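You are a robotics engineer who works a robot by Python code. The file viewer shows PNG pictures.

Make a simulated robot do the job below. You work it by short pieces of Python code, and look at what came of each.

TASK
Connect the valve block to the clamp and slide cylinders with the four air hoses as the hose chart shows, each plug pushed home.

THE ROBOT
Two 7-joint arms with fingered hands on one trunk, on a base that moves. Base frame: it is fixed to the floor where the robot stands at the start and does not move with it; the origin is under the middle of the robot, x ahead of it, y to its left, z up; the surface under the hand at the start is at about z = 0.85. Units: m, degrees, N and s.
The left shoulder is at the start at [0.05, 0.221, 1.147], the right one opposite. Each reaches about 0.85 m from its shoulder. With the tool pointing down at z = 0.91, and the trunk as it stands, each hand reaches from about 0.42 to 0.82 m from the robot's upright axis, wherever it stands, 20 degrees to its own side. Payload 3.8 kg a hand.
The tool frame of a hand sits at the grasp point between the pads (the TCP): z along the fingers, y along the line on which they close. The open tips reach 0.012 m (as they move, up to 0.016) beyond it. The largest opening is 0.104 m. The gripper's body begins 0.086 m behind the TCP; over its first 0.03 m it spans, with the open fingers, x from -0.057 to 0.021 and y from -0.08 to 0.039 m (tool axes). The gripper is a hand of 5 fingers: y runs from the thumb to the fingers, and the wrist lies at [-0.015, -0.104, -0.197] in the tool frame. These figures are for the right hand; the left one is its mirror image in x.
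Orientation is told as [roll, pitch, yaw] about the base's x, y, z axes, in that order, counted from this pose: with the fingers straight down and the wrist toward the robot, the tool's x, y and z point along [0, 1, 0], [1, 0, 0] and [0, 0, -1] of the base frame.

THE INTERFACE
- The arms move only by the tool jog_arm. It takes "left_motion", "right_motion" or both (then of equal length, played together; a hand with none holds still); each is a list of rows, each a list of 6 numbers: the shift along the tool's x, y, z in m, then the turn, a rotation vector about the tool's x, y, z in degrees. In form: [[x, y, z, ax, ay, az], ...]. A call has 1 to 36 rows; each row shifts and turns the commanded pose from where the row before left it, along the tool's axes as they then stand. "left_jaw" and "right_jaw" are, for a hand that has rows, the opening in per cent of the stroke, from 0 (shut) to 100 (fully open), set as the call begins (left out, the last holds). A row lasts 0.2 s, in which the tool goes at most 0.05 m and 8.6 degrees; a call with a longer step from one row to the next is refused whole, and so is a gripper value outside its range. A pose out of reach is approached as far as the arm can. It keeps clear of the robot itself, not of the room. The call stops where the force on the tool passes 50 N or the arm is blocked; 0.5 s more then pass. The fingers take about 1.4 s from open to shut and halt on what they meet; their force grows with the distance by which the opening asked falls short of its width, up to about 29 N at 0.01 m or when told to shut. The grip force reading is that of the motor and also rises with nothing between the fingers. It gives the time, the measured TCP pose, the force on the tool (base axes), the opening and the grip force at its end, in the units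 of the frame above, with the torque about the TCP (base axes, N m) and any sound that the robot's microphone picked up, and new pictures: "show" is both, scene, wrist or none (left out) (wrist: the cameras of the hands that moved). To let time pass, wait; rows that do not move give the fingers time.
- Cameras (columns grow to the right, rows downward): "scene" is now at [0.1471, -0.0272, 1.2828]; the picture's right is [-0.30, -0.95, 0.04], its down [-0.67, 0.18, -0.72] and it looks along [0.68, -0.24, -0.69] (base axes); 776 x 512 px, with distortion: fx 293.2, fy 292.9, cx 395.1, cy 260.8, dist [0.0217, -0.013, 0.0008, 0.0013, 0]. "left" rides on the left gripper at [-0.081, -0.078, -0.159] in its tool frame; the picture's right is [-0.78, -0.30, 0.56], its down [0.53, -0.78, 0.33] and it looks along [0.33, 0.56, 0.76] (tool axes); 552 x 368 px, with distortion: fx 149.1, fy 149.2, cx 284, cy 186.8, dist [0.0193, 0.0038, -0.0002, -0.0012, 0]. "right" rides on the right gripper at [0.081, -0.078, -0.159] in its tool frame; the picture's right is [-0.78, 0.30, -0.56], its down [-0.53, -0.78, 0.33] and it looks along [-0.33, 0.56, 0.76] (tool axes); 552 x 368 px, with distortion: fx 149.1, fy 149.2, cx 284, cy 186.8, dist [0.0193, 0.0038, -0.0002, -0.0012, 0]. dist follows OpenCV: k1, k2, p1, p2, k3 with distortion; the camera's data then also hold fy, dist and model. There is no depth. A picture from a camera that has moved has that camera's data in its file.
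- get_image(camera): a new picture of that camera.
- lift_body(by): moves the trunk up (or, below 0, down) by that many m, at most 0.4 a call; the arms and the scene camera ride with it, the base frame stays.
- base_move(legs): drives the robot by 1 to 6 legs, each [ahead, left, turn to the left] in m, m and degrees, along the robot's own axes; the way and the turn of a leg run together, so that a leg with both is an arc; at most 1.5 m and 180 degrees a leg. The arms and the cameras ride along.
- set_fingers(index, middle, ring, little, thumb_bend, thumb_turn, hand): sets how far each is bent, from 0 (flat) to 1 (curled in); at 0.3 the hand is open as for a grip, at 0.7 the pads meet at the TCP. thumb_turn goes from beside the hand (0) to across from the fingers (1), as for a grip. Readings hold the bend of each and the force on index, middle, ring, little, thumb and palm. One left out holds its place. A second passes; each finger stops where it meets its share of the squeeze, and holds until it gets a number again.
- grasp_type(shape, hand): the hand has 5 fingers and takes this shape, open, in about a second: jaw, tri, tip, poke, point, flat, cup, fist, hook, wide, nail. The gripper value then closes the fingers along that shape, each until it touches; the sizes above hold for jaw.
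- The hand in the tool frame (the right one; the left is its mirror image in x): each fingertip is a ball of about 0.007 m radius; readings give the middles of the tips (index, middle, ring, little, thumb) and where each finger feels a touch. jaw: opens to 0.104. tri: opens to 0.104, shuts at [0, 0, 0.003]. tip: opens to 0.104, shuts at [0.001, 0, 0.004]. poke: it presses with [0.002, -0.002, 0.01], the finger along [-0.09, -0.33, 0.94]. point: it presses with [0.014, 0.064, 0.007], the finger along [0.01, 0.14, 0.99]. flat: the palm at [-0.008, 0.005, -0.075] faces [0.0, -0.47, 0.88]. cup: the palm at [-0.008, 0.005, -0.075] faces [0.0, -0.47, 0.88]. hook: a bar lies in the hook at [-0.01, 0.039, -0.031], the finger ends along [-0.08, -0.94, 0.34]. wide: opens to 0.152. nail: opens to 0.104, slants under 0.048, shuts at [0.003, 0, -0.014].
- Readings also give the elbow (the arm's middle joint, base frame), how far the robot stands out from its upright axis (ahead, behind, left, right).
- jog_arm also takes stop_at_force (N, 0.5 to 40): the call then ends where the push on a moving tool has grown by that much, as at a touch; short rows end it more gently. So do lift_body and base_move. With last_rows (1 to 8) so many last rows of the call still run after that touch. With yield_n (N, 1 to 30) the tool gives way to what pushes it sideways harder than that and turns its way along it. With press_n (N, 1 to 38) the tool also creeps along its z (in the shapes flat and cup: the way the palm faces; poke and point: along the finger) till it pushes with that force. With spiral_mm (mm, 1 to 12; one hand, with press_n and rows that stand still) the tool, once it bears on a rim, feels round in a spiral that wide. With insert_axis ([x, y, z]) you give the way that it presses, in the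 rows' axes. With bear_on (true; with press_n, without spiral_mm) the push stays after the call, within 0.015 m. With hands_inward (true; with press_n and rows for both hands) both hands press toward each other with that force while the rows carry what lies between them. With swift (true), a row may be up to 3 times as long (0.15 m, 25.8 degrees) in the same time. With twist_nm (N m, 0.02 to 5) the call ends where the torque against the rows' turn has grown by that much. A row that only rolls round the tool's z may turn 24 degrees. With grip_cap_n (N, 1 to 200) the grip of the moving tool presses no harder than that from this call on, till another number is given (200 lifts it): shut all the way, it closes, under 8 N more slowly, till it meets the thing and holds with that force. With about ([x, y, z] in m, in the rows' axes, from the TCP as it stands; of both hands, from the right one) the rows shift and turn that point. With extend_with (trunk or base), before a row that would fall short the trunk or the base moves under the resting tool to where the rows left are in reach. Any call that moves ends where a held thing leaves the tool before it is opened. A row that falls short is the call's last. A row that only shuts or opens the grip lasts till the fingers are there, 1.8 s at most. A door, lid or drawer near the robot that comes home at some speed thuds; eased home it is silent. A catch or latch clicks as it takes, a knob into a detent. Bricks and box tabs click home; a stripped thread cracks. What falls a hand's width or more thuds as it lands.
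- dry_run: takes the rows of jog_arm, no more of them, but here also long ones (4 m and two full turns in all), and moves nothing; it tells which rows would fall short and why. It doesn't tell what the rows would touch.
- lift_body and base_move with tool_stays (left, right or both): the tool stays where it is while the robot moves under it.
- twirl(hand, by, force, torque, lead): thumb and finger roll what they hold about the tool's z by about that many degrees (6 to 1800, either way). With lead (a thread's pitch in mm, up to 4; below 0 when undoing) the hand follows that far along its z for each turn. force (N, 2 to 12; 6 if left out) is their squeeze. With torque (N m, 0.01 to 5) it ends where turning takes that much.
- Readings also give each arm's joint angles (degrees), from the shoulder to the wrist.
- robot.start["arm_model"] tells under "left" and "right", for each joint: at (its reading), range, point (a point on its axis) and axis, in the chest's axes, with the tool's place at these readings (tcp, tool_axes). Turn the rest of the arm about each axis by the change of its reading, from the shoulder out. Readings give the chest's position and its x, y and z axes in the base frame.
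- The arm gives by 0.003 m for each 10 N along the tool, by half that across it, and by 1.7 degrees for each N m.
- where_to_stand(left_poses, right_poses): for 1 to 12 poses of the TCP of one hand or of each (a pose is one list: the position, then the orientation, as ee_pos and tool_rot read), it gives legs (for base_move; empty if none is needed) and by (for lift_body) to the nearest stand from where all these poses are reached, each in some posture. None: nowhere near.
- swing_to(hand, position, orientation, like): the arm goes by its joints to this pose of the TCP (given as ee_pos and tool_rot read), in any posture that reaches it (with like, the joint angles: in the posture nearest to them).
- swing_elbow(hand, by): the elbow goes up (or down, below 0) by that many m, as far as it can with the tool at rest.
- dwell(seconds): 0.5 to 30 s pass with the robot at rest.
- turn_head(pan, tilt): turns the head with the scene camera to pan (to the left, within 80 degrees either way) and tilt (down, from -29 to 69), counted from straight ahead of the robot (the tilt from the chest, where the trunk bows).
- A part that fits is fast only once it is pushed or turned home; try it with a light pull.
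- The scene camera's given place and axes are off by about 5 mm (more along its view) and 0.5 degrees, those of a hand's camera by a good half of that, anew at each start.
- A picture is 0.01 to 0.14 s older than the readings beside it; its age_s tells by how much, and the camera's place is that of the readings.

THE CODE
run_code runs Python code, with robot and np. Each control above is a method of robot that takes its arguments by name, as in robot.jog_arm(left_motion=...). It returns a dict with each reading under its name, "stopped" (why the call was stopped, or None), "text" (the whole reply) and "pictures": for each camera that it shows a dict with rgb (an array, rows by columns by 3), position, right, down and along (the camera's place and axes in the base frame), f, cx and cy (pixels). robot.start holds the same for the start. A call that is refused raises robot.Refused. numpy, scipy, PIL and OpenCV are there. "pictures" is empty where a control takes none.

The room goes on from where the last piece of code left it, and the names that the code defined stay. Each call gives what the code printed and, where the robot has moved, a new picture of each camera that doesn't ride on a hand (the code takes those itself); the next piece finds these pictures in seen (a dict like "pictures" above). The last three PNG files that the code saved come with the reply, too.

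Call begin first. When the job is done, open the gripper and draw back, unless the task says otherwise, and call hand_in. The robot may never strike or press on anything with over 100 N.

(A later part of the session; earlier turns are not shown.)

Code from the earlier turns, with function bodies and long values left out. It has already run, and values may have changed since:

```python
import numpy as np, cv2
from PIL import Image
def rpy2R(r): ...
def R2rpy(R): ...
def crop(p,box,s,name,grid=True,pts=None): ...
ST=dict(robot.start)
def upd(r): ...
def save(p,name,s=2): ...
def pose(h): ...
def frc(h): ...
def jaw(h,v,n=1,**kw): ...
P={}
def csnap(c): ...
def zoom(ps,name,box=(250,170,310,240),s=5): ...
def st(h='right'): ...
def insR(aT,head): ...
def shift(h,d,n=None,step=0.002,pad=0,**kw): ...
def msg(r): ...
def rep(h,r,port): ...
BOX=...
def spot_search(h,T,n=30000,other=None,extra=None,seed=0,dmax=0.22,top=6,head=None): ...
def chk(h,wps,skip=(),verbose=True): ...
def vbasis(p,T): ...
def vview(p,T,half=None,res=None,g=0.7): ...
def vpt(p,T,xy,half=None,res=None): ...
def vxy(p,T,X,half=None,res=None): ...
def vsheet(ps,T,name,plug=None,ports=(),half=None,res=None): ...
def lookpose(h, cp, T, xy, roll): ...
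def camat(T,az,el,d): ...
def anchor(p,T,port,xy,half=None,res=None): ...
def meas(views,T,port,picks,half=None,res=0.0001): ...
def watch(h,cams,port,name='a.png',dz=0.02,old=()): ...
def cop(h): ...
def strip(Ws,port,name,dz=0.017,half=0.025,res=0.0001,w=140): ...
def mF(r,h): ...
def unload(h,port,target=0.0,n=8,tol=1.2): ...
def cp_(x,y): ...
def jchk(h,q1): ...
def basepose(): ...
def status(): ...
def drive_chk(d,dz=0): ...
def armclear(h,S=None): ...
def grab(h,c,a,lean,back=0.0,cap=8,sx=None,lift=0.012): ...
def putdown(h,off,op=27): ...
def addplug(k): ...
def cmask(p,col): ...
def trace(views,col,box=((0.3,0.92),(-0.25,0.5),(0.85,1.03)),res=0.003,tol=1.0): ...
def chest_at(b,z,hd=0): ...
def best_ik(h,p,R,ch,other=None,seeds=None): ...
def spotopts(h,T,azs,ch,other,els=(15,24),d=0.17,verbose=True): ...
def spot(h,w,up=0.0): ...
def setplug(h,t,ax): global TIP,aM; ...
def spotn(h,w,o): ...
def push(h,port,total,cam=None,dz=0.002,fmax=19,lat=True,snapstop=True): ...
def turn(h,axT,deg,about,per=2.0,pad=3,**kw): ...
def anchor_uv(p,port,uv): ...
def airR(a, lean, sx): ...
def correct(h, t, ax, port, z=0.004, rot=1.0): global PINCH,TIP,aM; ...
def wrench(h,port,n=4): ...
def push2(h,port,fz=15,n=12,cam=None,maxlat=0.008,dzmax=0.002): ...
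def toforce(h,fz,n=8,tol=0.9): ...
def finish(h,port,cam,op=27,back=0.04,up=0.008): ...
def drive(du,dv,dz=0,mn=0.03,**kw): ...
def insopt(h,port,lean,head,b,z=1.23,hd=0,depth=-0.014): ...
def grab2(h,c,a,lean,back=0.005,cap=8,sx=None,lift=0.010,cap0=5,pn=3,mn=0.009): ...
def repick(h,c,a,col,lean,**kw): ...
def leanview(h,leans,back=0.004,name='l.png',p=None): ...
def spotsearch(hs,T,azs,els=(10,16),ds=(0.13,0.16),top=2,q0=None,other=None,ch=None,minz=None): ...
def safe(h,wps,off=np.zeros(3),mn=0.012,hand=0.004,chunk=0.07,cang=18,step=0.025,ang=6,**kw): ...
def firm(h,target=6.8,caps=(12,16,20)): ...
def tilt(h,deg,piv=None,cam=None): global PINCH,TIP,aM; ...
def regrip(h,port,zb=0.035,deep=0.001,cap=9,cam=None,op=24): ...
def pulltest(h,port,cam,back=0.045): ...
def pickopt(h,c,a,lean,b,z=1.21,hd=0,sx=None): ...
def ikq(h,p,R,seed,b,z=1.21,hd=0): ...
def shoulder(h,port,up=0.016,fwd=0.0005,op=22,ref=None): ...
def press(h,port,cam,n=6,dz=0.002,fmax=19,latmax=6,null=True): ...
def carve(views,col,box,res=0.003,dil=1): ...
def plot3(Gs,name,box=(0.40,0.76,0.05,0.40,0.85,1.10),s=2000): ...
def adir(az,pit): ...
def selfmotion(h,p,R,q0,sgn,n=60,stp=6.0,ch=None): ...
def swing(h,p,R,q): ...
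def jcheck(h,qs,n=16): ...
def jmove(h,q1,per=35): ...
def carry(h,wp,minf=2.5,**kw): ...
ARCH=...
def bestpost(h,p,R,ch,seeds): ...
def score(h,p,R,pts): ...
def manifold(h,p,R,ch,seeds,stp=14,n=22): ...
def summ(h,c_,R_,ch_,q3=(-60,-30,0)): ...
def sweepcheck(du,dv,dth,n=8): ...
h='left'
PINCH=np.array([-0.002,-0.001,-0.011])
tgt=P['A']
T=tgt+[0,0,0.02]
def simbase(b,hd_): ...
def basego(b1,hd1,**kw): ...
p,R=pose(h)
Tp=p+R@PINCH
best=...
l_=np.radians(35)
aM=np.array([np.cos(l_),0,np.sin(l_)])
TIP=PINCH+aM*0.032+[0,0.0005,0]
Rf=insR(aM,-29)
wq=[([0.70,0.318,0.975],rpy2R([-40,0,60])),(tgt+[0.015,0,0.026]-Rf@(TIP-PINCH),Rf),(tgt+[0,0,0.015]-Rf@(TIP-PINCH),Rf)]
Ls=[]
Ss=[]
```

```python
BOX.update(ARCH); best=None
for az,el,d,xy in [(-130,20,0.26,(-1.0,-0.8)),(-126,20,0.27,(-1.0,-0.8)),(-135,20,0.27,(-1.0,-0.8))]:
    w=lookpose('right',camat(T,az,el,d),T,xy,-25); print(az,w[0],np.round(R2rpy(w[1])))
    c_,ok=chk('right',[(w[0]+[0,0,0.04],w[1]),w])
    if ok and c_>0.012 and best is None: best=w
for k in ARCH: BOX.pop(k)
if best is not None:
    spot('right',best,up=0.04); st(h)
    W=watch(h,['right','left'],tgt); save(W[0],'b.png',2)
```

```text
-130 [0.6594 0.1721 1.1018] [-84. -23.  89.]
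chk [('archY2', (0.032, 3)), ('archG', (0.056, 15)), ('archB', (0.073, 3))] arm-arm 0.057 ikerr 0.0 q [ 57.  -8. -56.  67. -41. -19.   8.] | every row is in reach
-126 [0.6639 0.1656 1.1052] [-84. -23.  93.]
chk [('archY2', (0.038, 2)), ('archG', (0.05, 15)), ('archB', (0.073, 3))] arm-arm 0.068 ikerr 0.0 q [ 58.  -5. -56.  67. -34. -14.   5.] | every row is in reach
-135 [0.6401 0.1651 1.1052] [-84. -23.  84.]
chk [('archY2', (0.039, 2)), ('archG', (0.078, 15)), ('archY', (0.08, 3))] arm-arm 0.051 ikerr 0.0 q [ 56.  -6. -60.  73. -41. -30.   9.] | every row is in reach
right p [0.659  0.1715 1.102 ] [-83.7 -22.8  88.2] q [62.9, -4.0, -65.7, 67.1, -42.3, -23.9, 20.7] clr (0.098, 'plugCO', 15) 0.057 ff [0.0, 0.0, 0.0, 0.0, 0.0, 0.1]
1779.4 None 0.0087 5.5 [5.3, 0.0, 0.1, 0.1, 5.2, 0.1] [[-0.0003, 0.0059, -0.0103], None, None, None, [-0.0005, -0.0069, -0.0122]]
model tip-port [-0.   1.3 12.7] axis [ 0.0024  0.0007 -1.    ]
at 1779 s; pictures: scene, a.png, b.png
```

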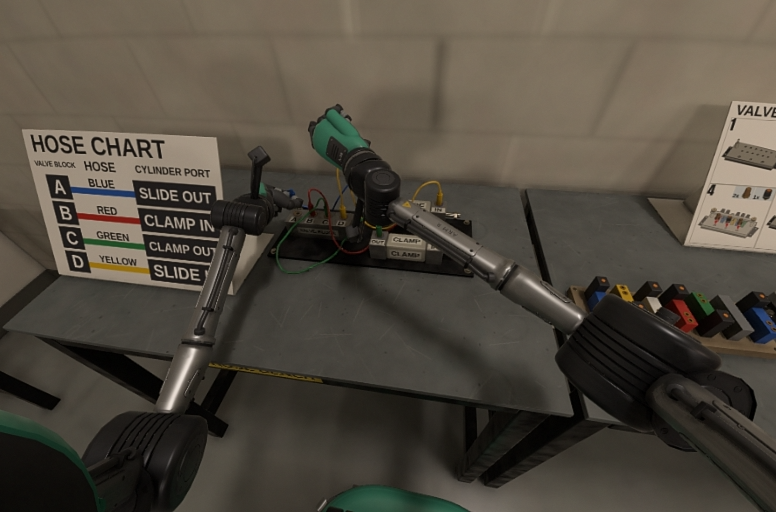

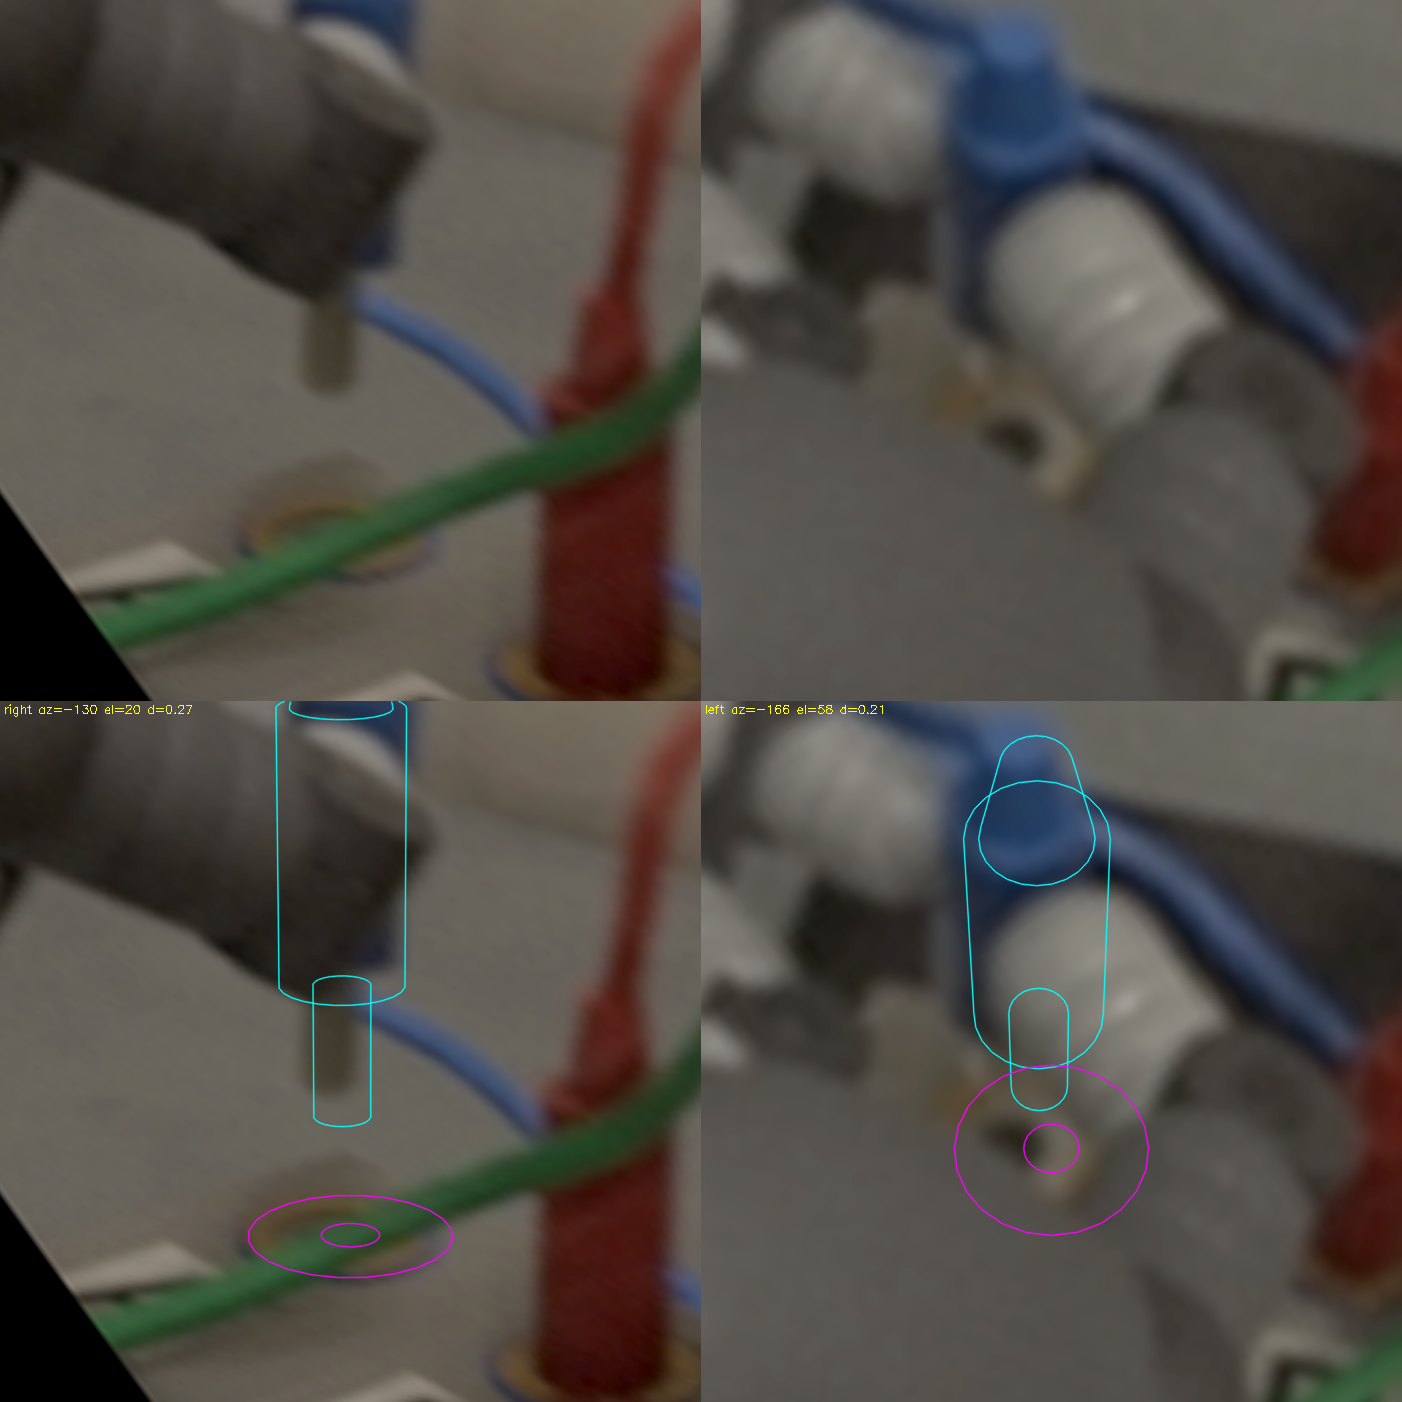

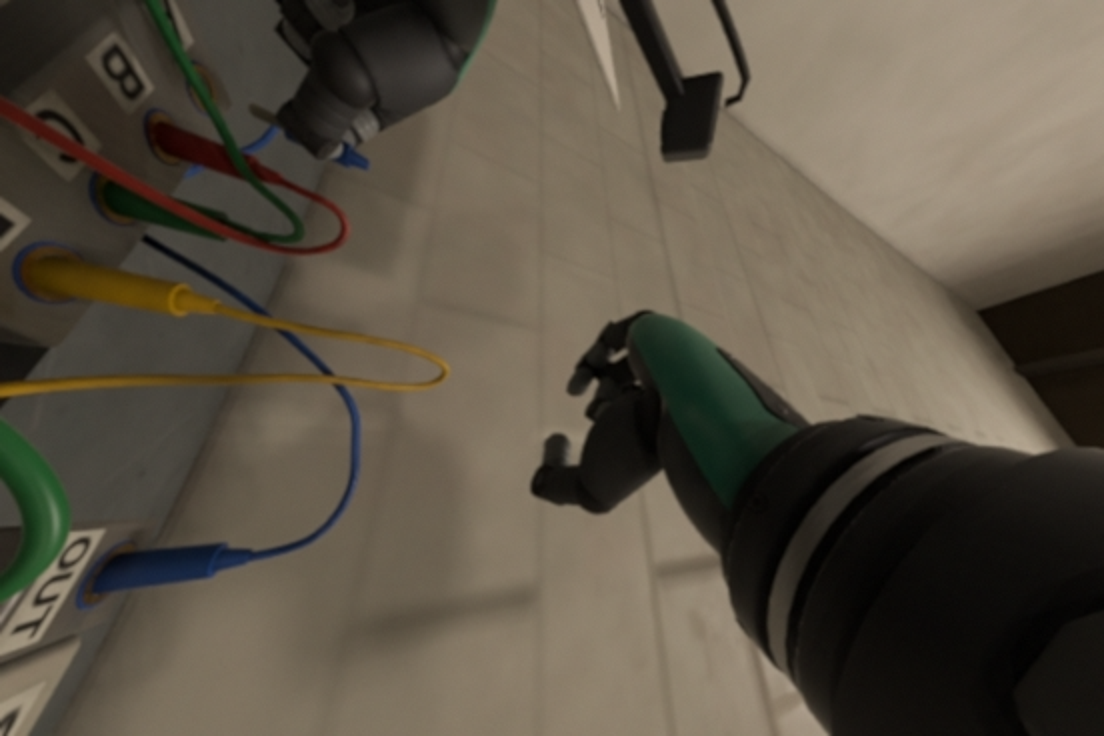

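```python
ax=np.array([-0.072,0.025,-1]); ax/=np.linalg.norm(ax)
p,R=pose(h); tm=p+R@TIP
tgt=np.array([tm[0]-0.0018,tm[1]+0.0023,tm[2]+0.002-0.0158]); print(tgt-P['A'])   # port position as the left arm sees it
correct(h,tgt+[-0.0005,0.0005,0.0158],ax,tgt,z=0.0045); print(armclear(h)); st(h)
W=watch(h,['right','left'],tgt)
```

```text
[-0.0018  0.0036 -0.0011]
TIP [0.0245 0.0008 0.0034] aM [ 0.8606 -0.0147  0.5091] lean 30.6
(0.013, 'chart', 13)
1780.7 None 0.0087 6.0 [5.3, 0.0, 0.0, 0.1, 5.3, 0.0] [[-0.0012, 0.0052, -0.0099], None, None, None, [-0.0021, -0.0067, -0.0113]]
model tip-port [-0.4 -0.8  4.3] axis [-0.0042 -0.0006 -1.    ]
at 1781 s; pictures: scene, a.png
```

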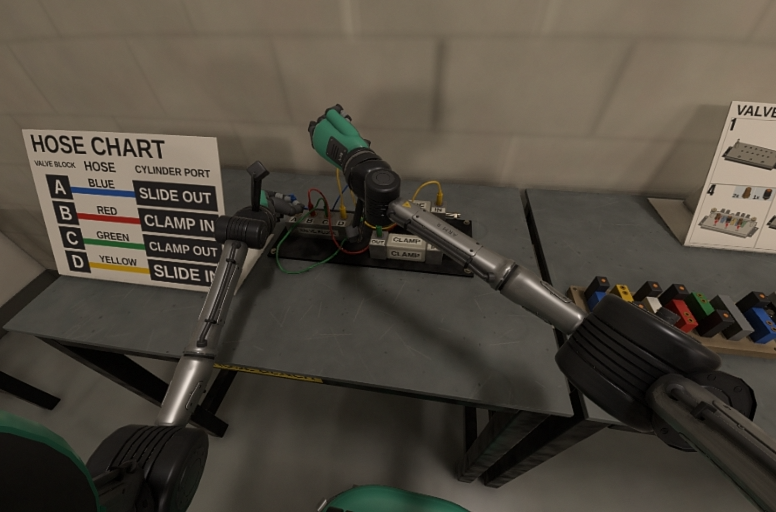

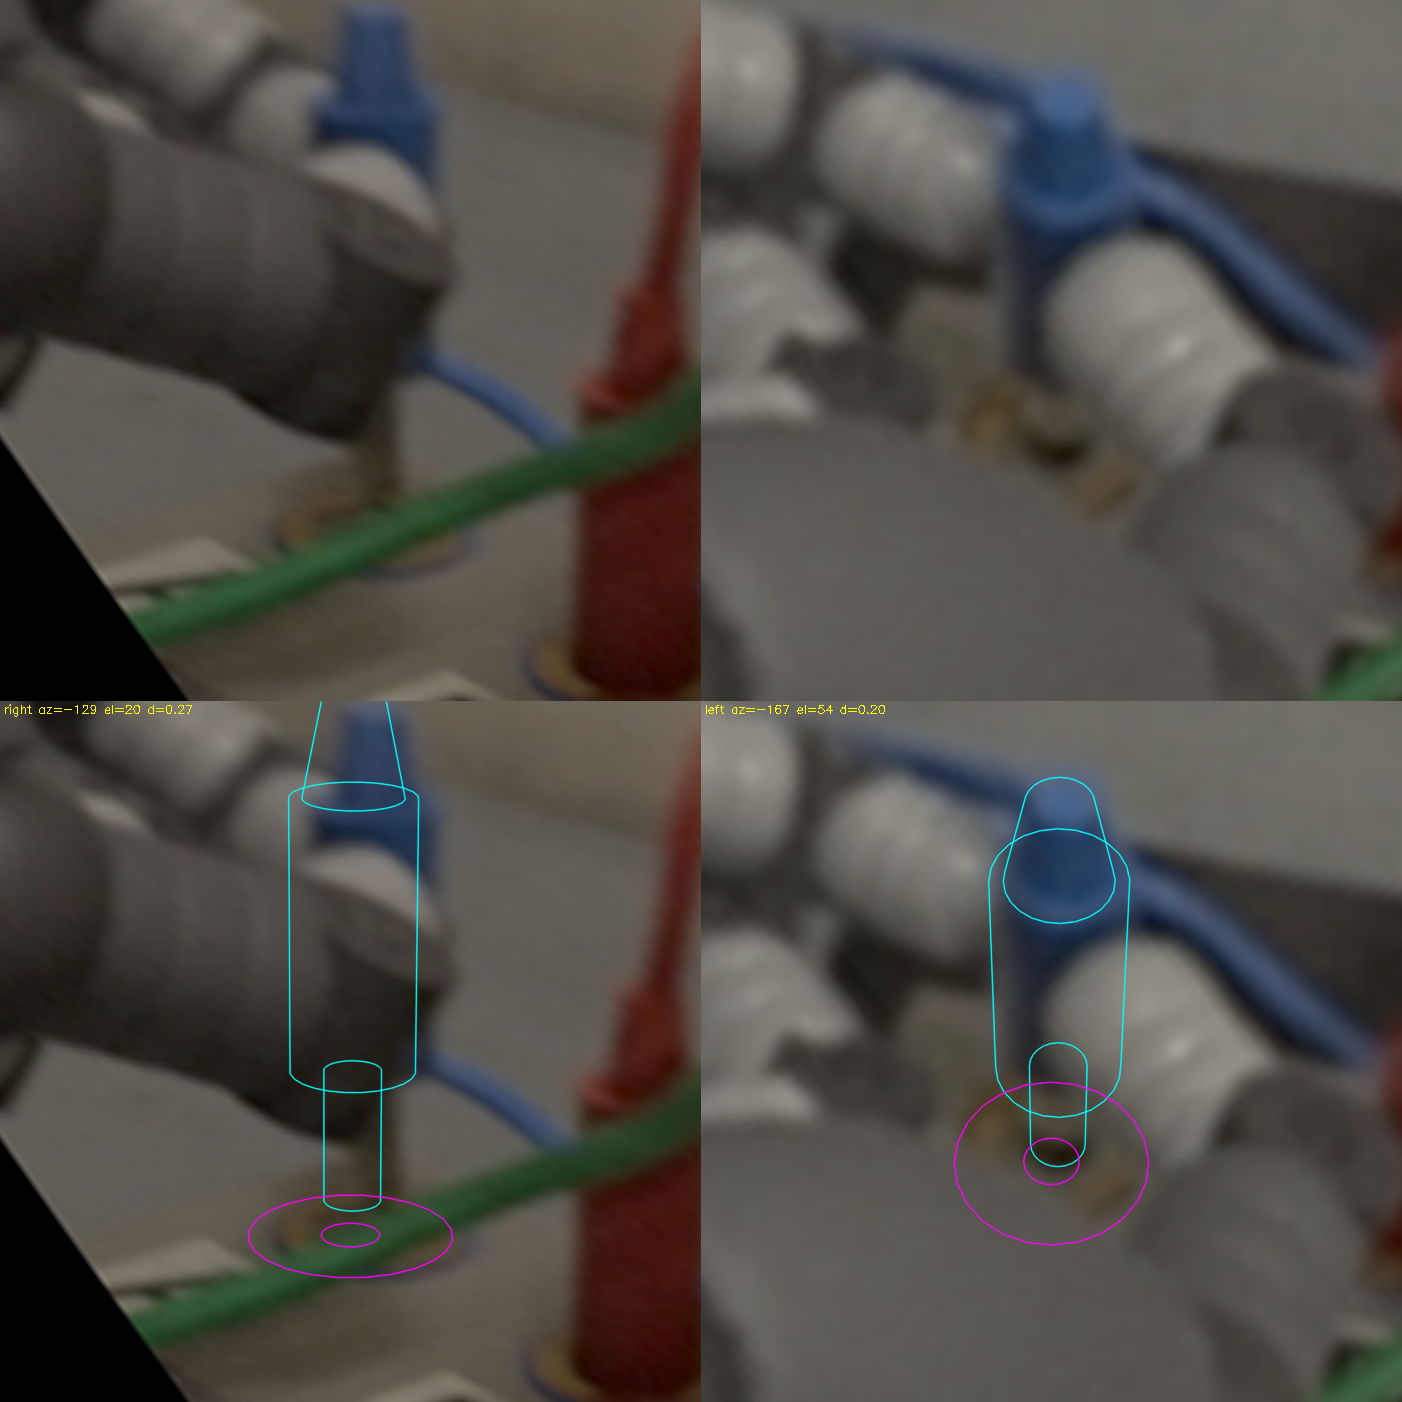

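```python
r=shift(h,[0.0007,0.0015,-0.0015],step=0.001,pad=2)
w=lookpose('right',camat(T,-130,26,0.26),T,(-1.0,-0.75),-25); chk('right',[w]); spot('right',w)
W=watch(h,['right','left'],tgt); st(h)
```

```text
chk [('plugCO', (0.109, 15)), ('clamp', (0.125, 15)), ('plugSO', (0.129, 3))] arm-arm 0.066 ikerr 0.0 q [ 73.  -6. -73.  61. -24. -23.  14.] | every row is in reach
right p [0.6706 0.1916 1.112 ] [-80.4 -18.1  89.3] q [75.7, -5.3, -76.9, 60.9, -25.2, -24.1, 20.1] clr (0.106, 'plugCO', 15) 0.067 ff [0.0, 0.0, 0.1, 0.1, 0.1, 0.0]
model tip-port [0.4 0.2 2.7] axis [-0.0042 -0.0006 -1.    ]
1783.1 None 0.0087 6.5 [5.3, 0.1, 0.1, 0.0, 5.4, 0.0] [[-0.0009, 0.006, -0.0094], None, None, None, [-0.0011, -0.007, -0.0121]]
at 1783 s; pictures: scene, a.png
```

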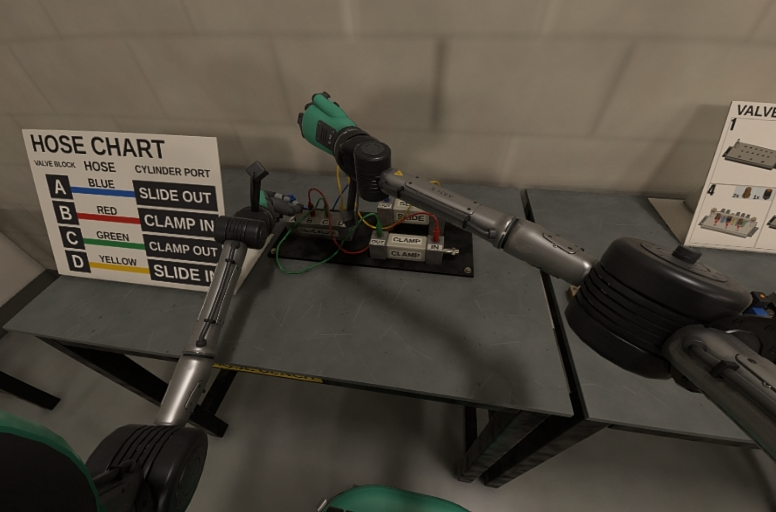

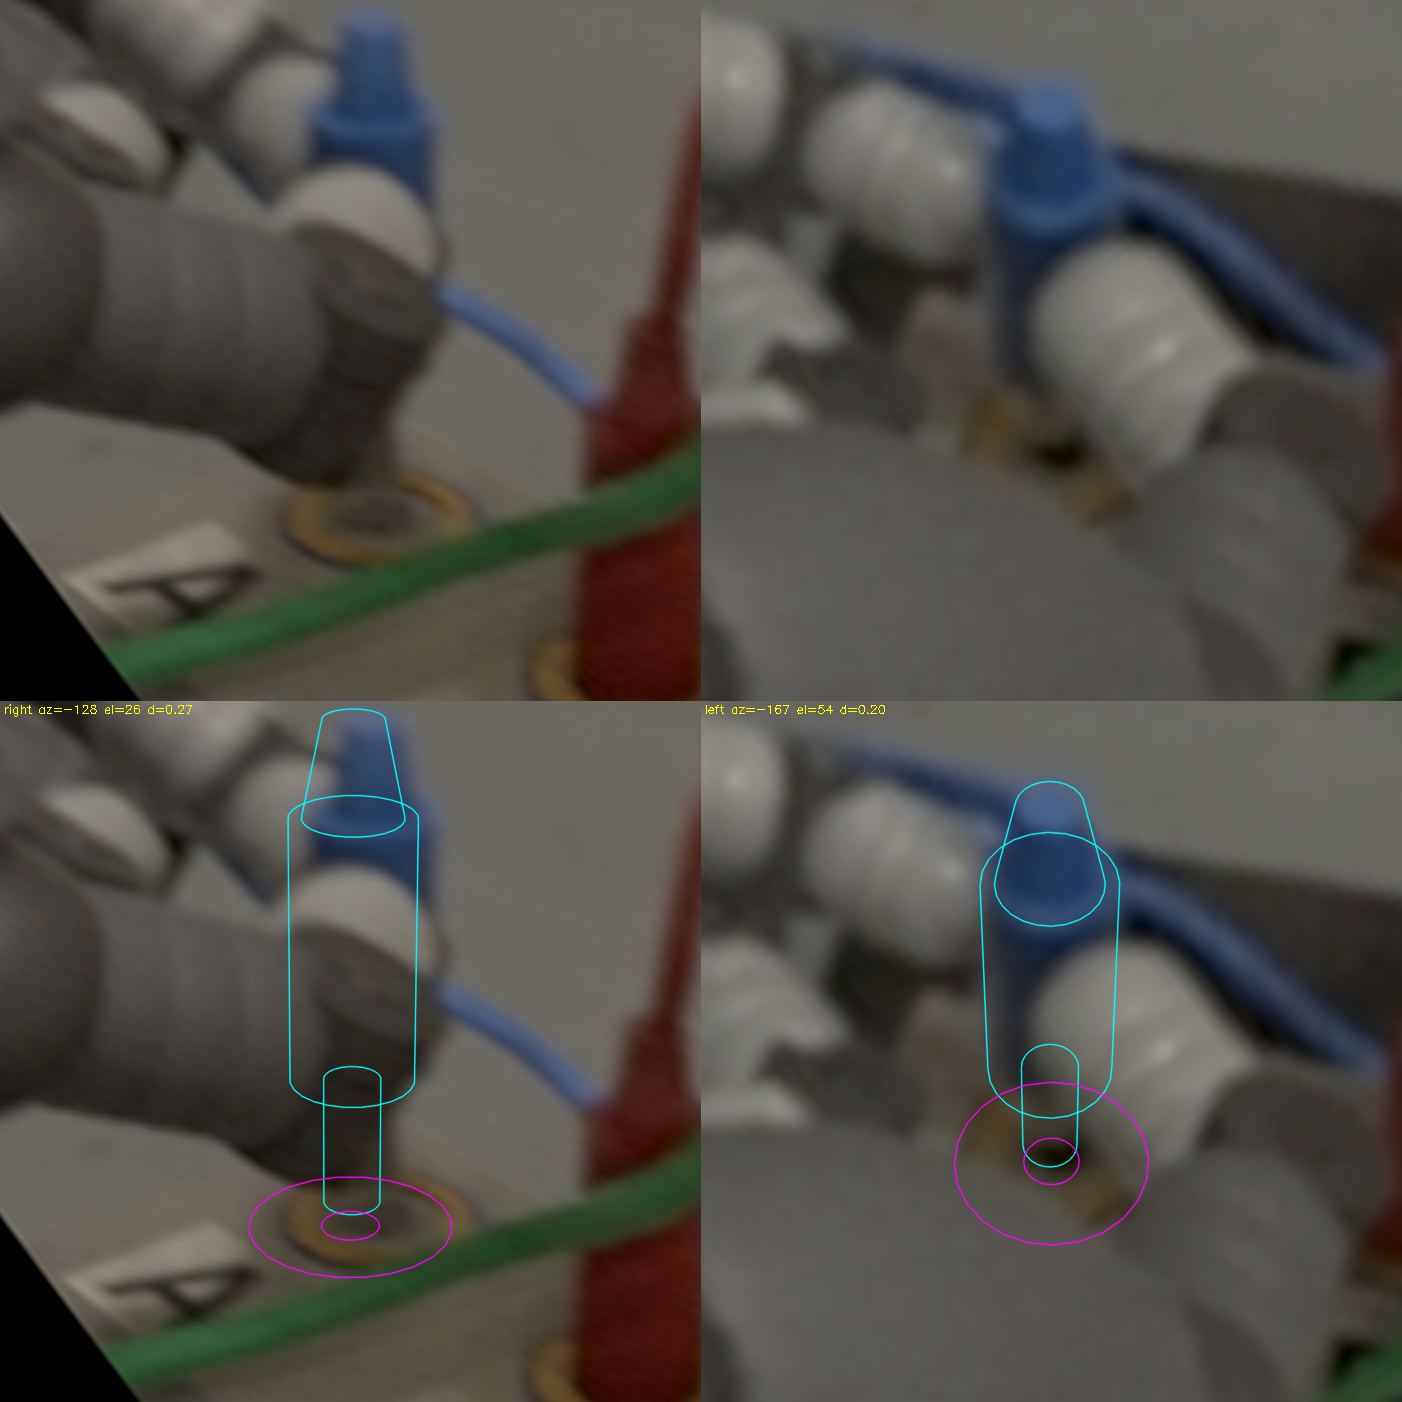

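```python
shift(h,[0.0006,0.0001,0],pad=1)
r=shift(h,[0,0,-0.0058],step=0.001,pad=2,stop_at_force=3); rep(h,r,tgt); W1=csnap('right')
jaw(h,0,1,grip_cap_n=9); st(h)
Ws,res=push(h,tgt,0.004,'right',dz=0.002,fmax=6)
strip([W1]+Ws,tgt,'a.png',dz=0.02,half=0.03,w=200); print(armclear(h))
```

```text
1785.7 tip [ 1.4  0.1 -1. ] F [0.1 0.2 2.6] open 0.0081 ff [9.7, 0.0, 0.0, 0.0, 10.0, 0.0] 
1786.4 None 0.0081 9.5 [10.0, 0.0, 0.0, 0.0, 9.2, 0.0] [[0.0, 0.007, -0.0096], None, None, None, [-0.0008, -0.0072, -0.0107]]
1788.0 tip [-0.2  0.9 -1.6] F [ 0.5 -0.5  4.7] open 0.008 ff [9.2, 0.1, 0.0, 0.1, 9.3, 0.1] 
1789.5 tip [-0.2  0.5 -3.7] F [-0.1 -0.3  6.4] open 0.008 ff [9.4, 0.1, 0.1, 0.0, 9.6, 0.1] 
force 4.0
(0.012, 'chart', 13)
at 1790 s; pictures: scene, a.png
```

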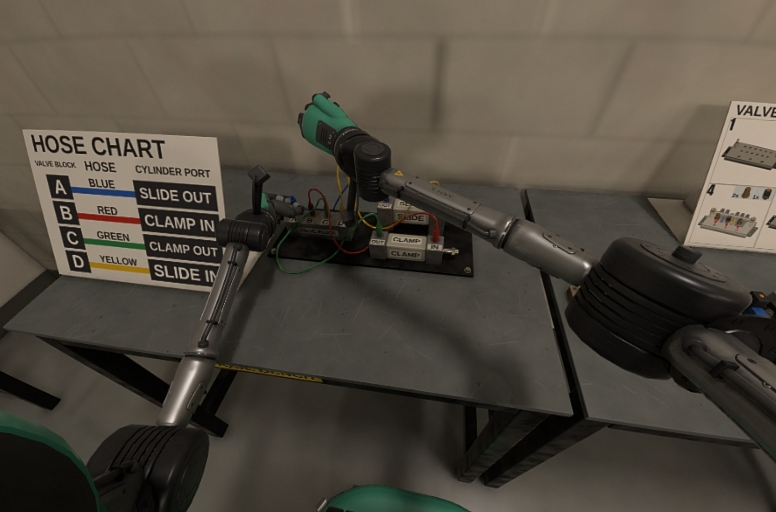

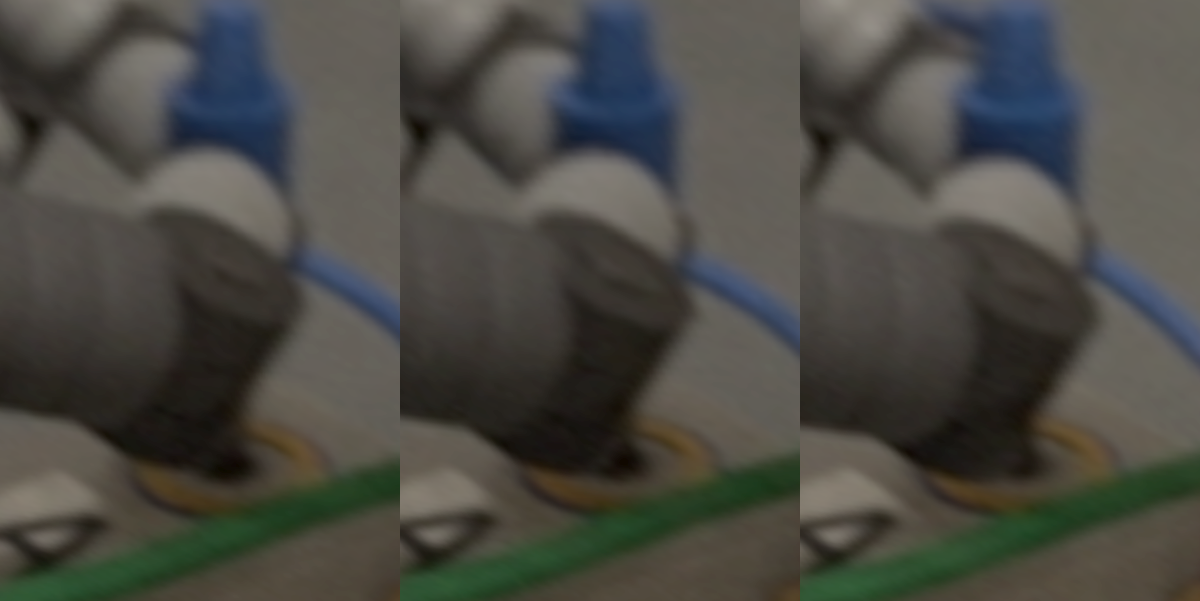

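```python
Wl=csnap('left')
r=shift(h,[0,0,0.0055],step=0.001,pad=2); rep(h,r,tgt); st(h)
BOX.update(ARCH)
w=lookpose('right',camat(T,-128,14,0.26),T,(-1.05,-0.8),-25); c_,ok=chk('right',[w])
for k in ARCH: BOX.pop(k)
if ok and c_>0.005: spot('right',w)
W=watch(h,['right','left'],tgt); strip([Wl],tgt,'b.png',dz=0.02,half=0.035,w=300)
```

```text
1791.2 tip [ 0.   1.1 -0.3] F [-0.1  0.3  0. ] open 0.0073 ff [3.9, 0.0, 0.0, 0.0, 3.9, 0.0] 
1791.2 None 0.0073 3.6 [3.9, 0.0, 0.0, 0.0, 3.9, 0.0] [[-0.0036, 0.0058, -0.012], None, None, None, [-0.0037, -0.0069, -0.0148]]
chk [('archY2', (0.026, 2)), ('archG', (0.047, 15)), ('archY', (0.056, 9))] arm-arm 0.074 ikerr 0.0 q [ 62.   1. -71.  68. -69. -25.  53.] | every row is in reach
right p [0.651  0.1582 1.0942] [-88.8 -28.5  93. ] q [61.3, 0.2, -69.3, 68.9, -67.9, -24.4, 49.5] clr (0.084, 'plugCO', 15) 0.079 ff [0.0, 0.0, 0.1, 0.1, 0.0, 0.0]
model tip-port [ 0.2  0.8 -0. ] axis [-0.0033  0.001  -1.    ]
at 1793 s; pictures: scene, a.png, b.png
```

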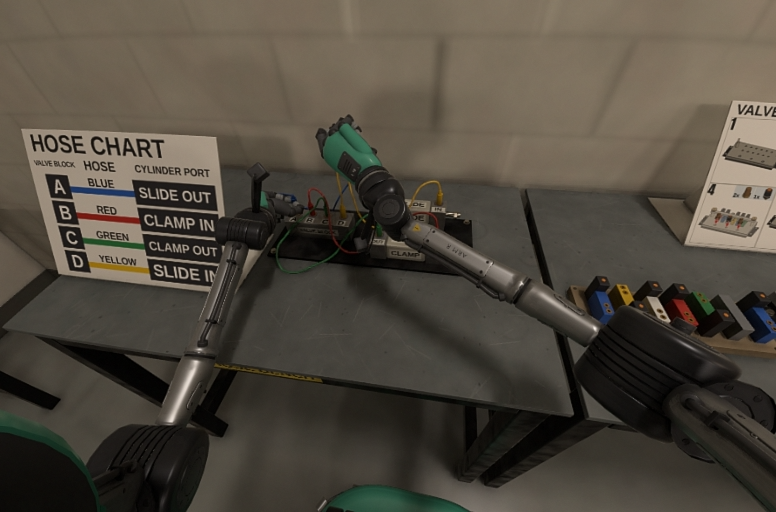

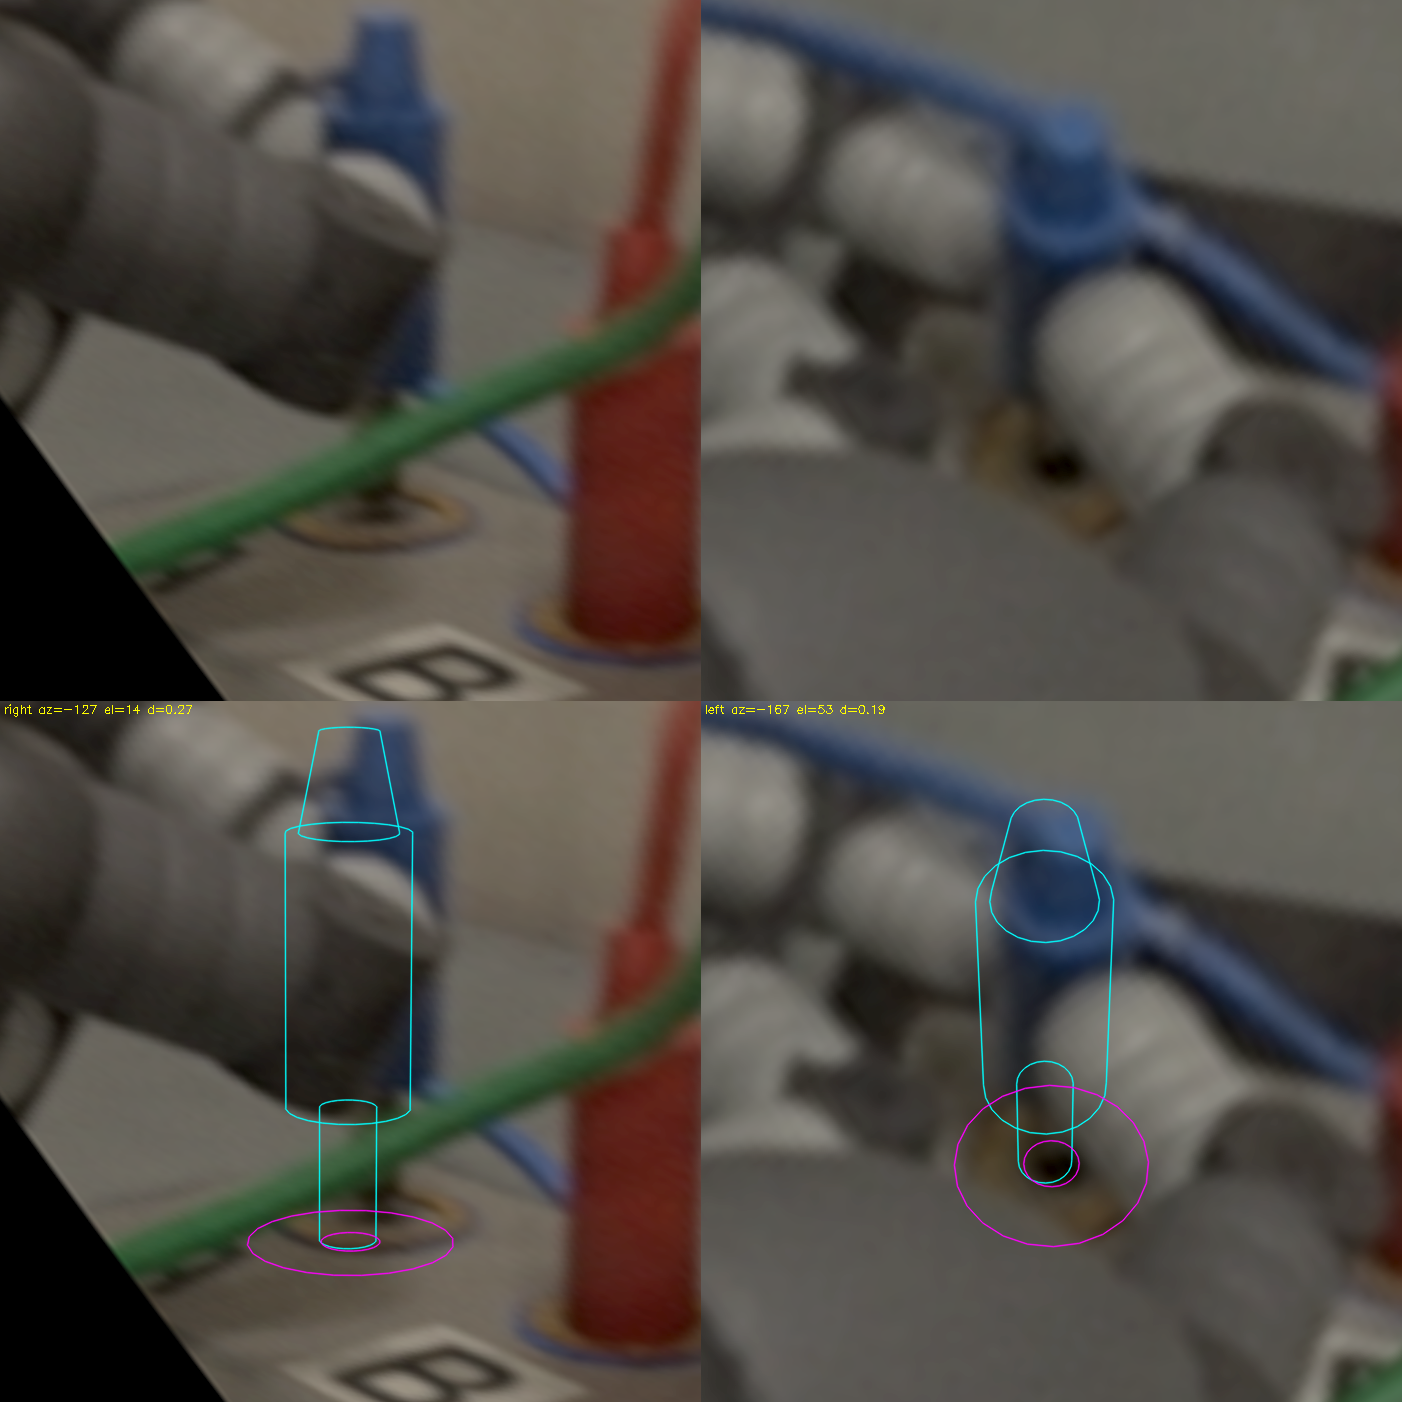

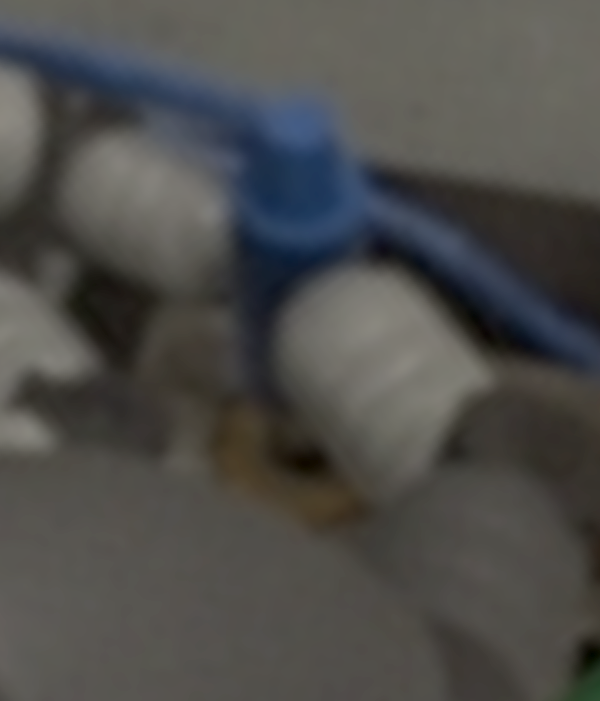

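```python
def enh(p,X,half=0.014,res=0.00006):
    im=vview(p,X,half,res).astype(np.float32); lo,hi=np.percentile(im,1),np.percentile(im,99.5); return (255*np.clip((im-lo)/(hi-lo),0,1)**0.8).astype(np.uint8)
def avg(cam,n=6):
    ps=[csnap(cam) for i in range(n)]; p=dict(ps[0]); p['rgb']=np.mean([q['rgb'].astype(np.float32) for q in ps],0).astype(np.uint8); return p
A1=avg('left'); A2=avg('right')
BOX.update(ARCH)
for az,el,d in [(-110,24,0.27),(-105,30,0.27),(-80,30,0.27),(-148,16,0.27)]:
    w=lookpose('right',camat(T,az,el,d),T,(-1.0,-0.75),-25); print(az,el,end=' '); chk('right',[w])
for k in ARCH: BOX.pop(k)
Image.fromarray(np.hstack([enh(Wl,tgt+[0,0,0.002]),enh(A1,tgt+[0,0,0.002]),enh(A2,tgt+[0.002,-0.002,0.004])])).save('a.png')
```

```text
-110 24 chk [('archG', (0.023, 15)), ('archY2', (0.032, 3)), ('archY', (0.037, 15))] arm-arm 0.089 ikerr 0.0 q [  94.  -10. -114.   36. -110.  -25.  149.] | every row is in reach
-105 30 chk [('archG', (0.028, 15)), ('archY2', (0.03, 3)), ('archY', (0.031, 15))] arm-arm 0.084 ikerr 0.0132 q [ 87. -22. -74.  12. -16.  29.  14.] | right hand would fall short: row 2 (row 2: the arm is stretched; short by 0.016 m and 5.0 degrees; the last pose is in reach with the trunk moved by -0.05 m; with extend_with the robot looks for a place from which the rows are in reach)
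-80 30 chk [('archY', (0.0, 15)), ('archG', (0.007, 15)), ('archB', (0.023, 15))] arm-arm 0.082 ikerr 0.0817 q [  97.  -22. -146.   19. -105.  -42.  171.] | right hand would fall short: row 2, 3 (row 2: the arm is stretched; short by 0.026 m and 10.0 degrees; no clear posture reaches the last pose from here; it does with the base 0.2 m ahead and 0.0 to the left; with extend_with the robot looks for a place from wh
-148 16 chk [('archY2', (0.035, 0)), ('archY', (0.072, 3)), ('archG', (0.083, 15))] arm-arm 0.036 ikerr 0.0 q [ 56.  -8. -71.  75. -52. -51.  20.] | every row is in reach
at 1793 s; pictures: scene, a.png
```

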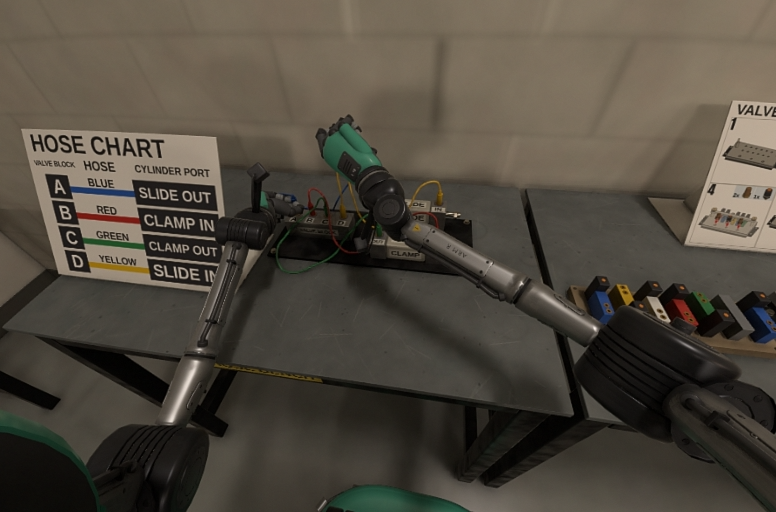

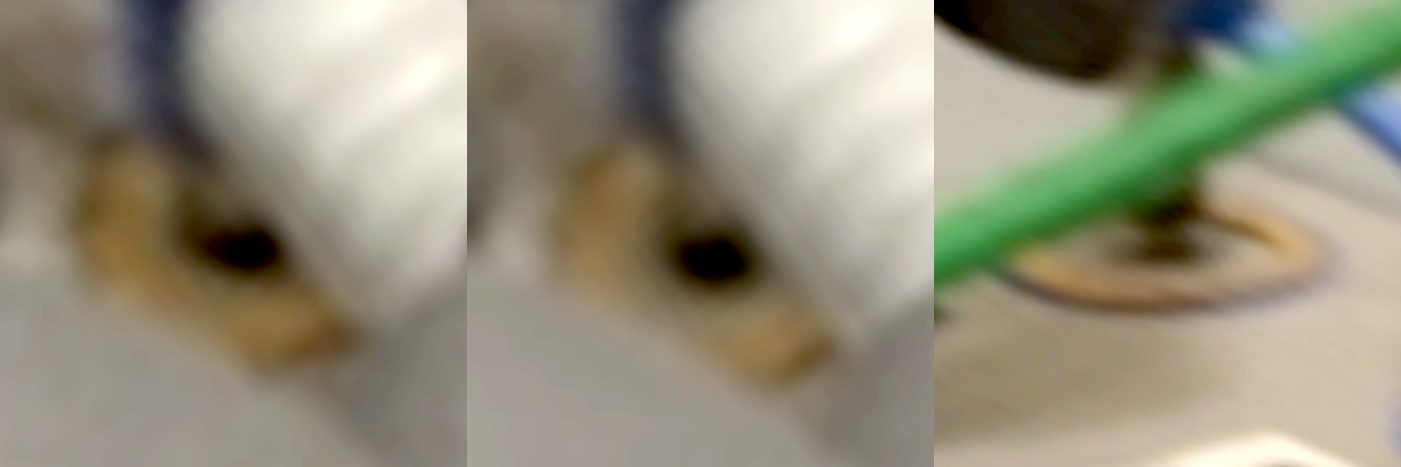

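```python
r=shift(h,[0,0,0.001],pad=1); r=shift(h,[-0.0012,-0.0008,0],step=0.001,pad=2); A1=avg('left',4); A2=avg('right',4)
r=shift(h,[0,0,-0.004],step=0.001,pad=2,stop_at_force=2.5); rep(h,r,tgt); A3=avg('left',4); A4=avg('right',4)
Image.fromarray(np.vstack([np.hstack([enh(a_,tgt+[0,0,0.002]),enh(b_,tgt+[0.002,-0.002,0.004])]) for a_,b_ in ((A1,A2),(A3,A4))])).save('a.png')
strip([A2,A4],tgt,'b.png',dz=0.02,half=0.03,w=200)
```

```text
1795.5 tip [-1.1 -0.9 -4. ] F [-0.8 -0.2  1.2] open 0.0074 ff [4.0, 0.0, 0.0, 0.1, 4.5, 0.0]
at 1796 s; pictures: scene, a.png, b.png
```

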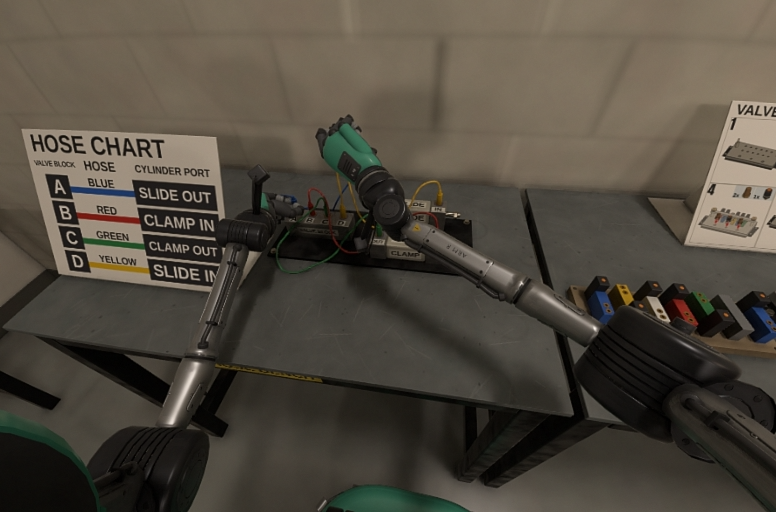

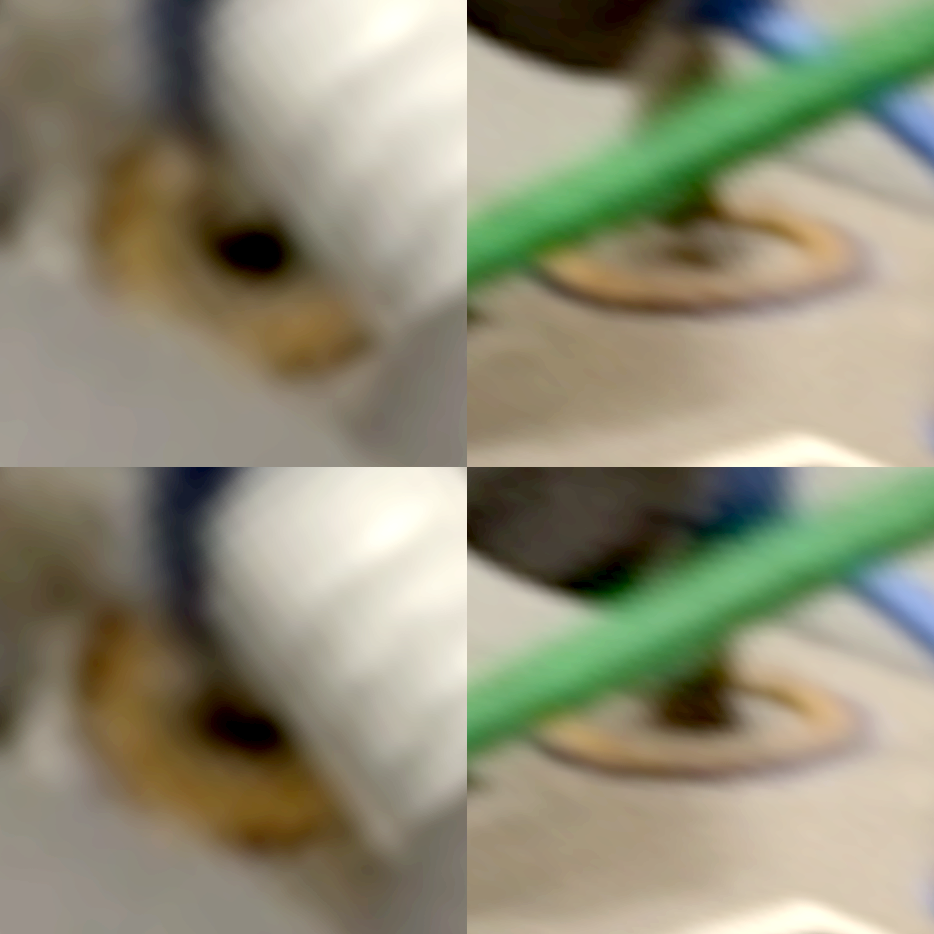

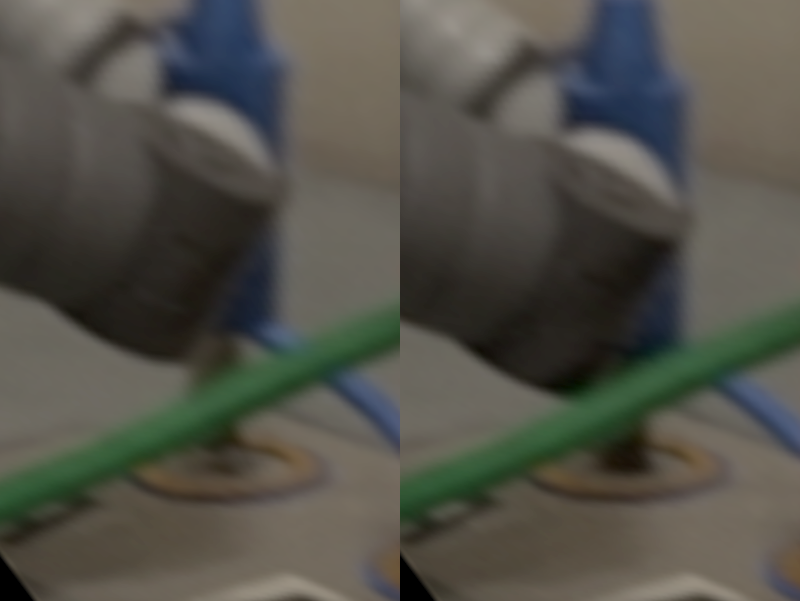

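```python
Ws,res=push(h,tgt,0.006,'right',dz=0.002,fmax=4.5)
strip([A4]+Ws,tgt,'a.png',dz=0.022,half=0.03,w=160); st(h)
```

```text
1797.0 tip [ 0.8 -1.6 -4.9] F [-0.1 -0.6  1.6] open 0.0068 ff [3.9, 0.0, 0.1, 0.1, 4.3, 0.1] 
1798.5 tip [-1.4 -1.1 -6.6] F [ 0.1 -0.3  2.7] open 0.0075 ff [8.5, 0.1, 0.0, 0.0, 9.1, 0.1] 
1800.0 tip [-0.2  0.8 -7. ] F [-0.3 -0.   4.2] open 0.0079 ff [9.1, 0.0, 0.0, 0.0, 9.2, 0.0] 
end 6.0
1800.0 None 0.0079 9.0 [9.1, 0.0, 0.0, 0.0, 9.2, 0.0] [[-0.0015, 0.0056, -0.0101], None, None, None, [-0.0014, -0.0071, -0.01]]
at 1800 s; pictures: scene, a.png
```

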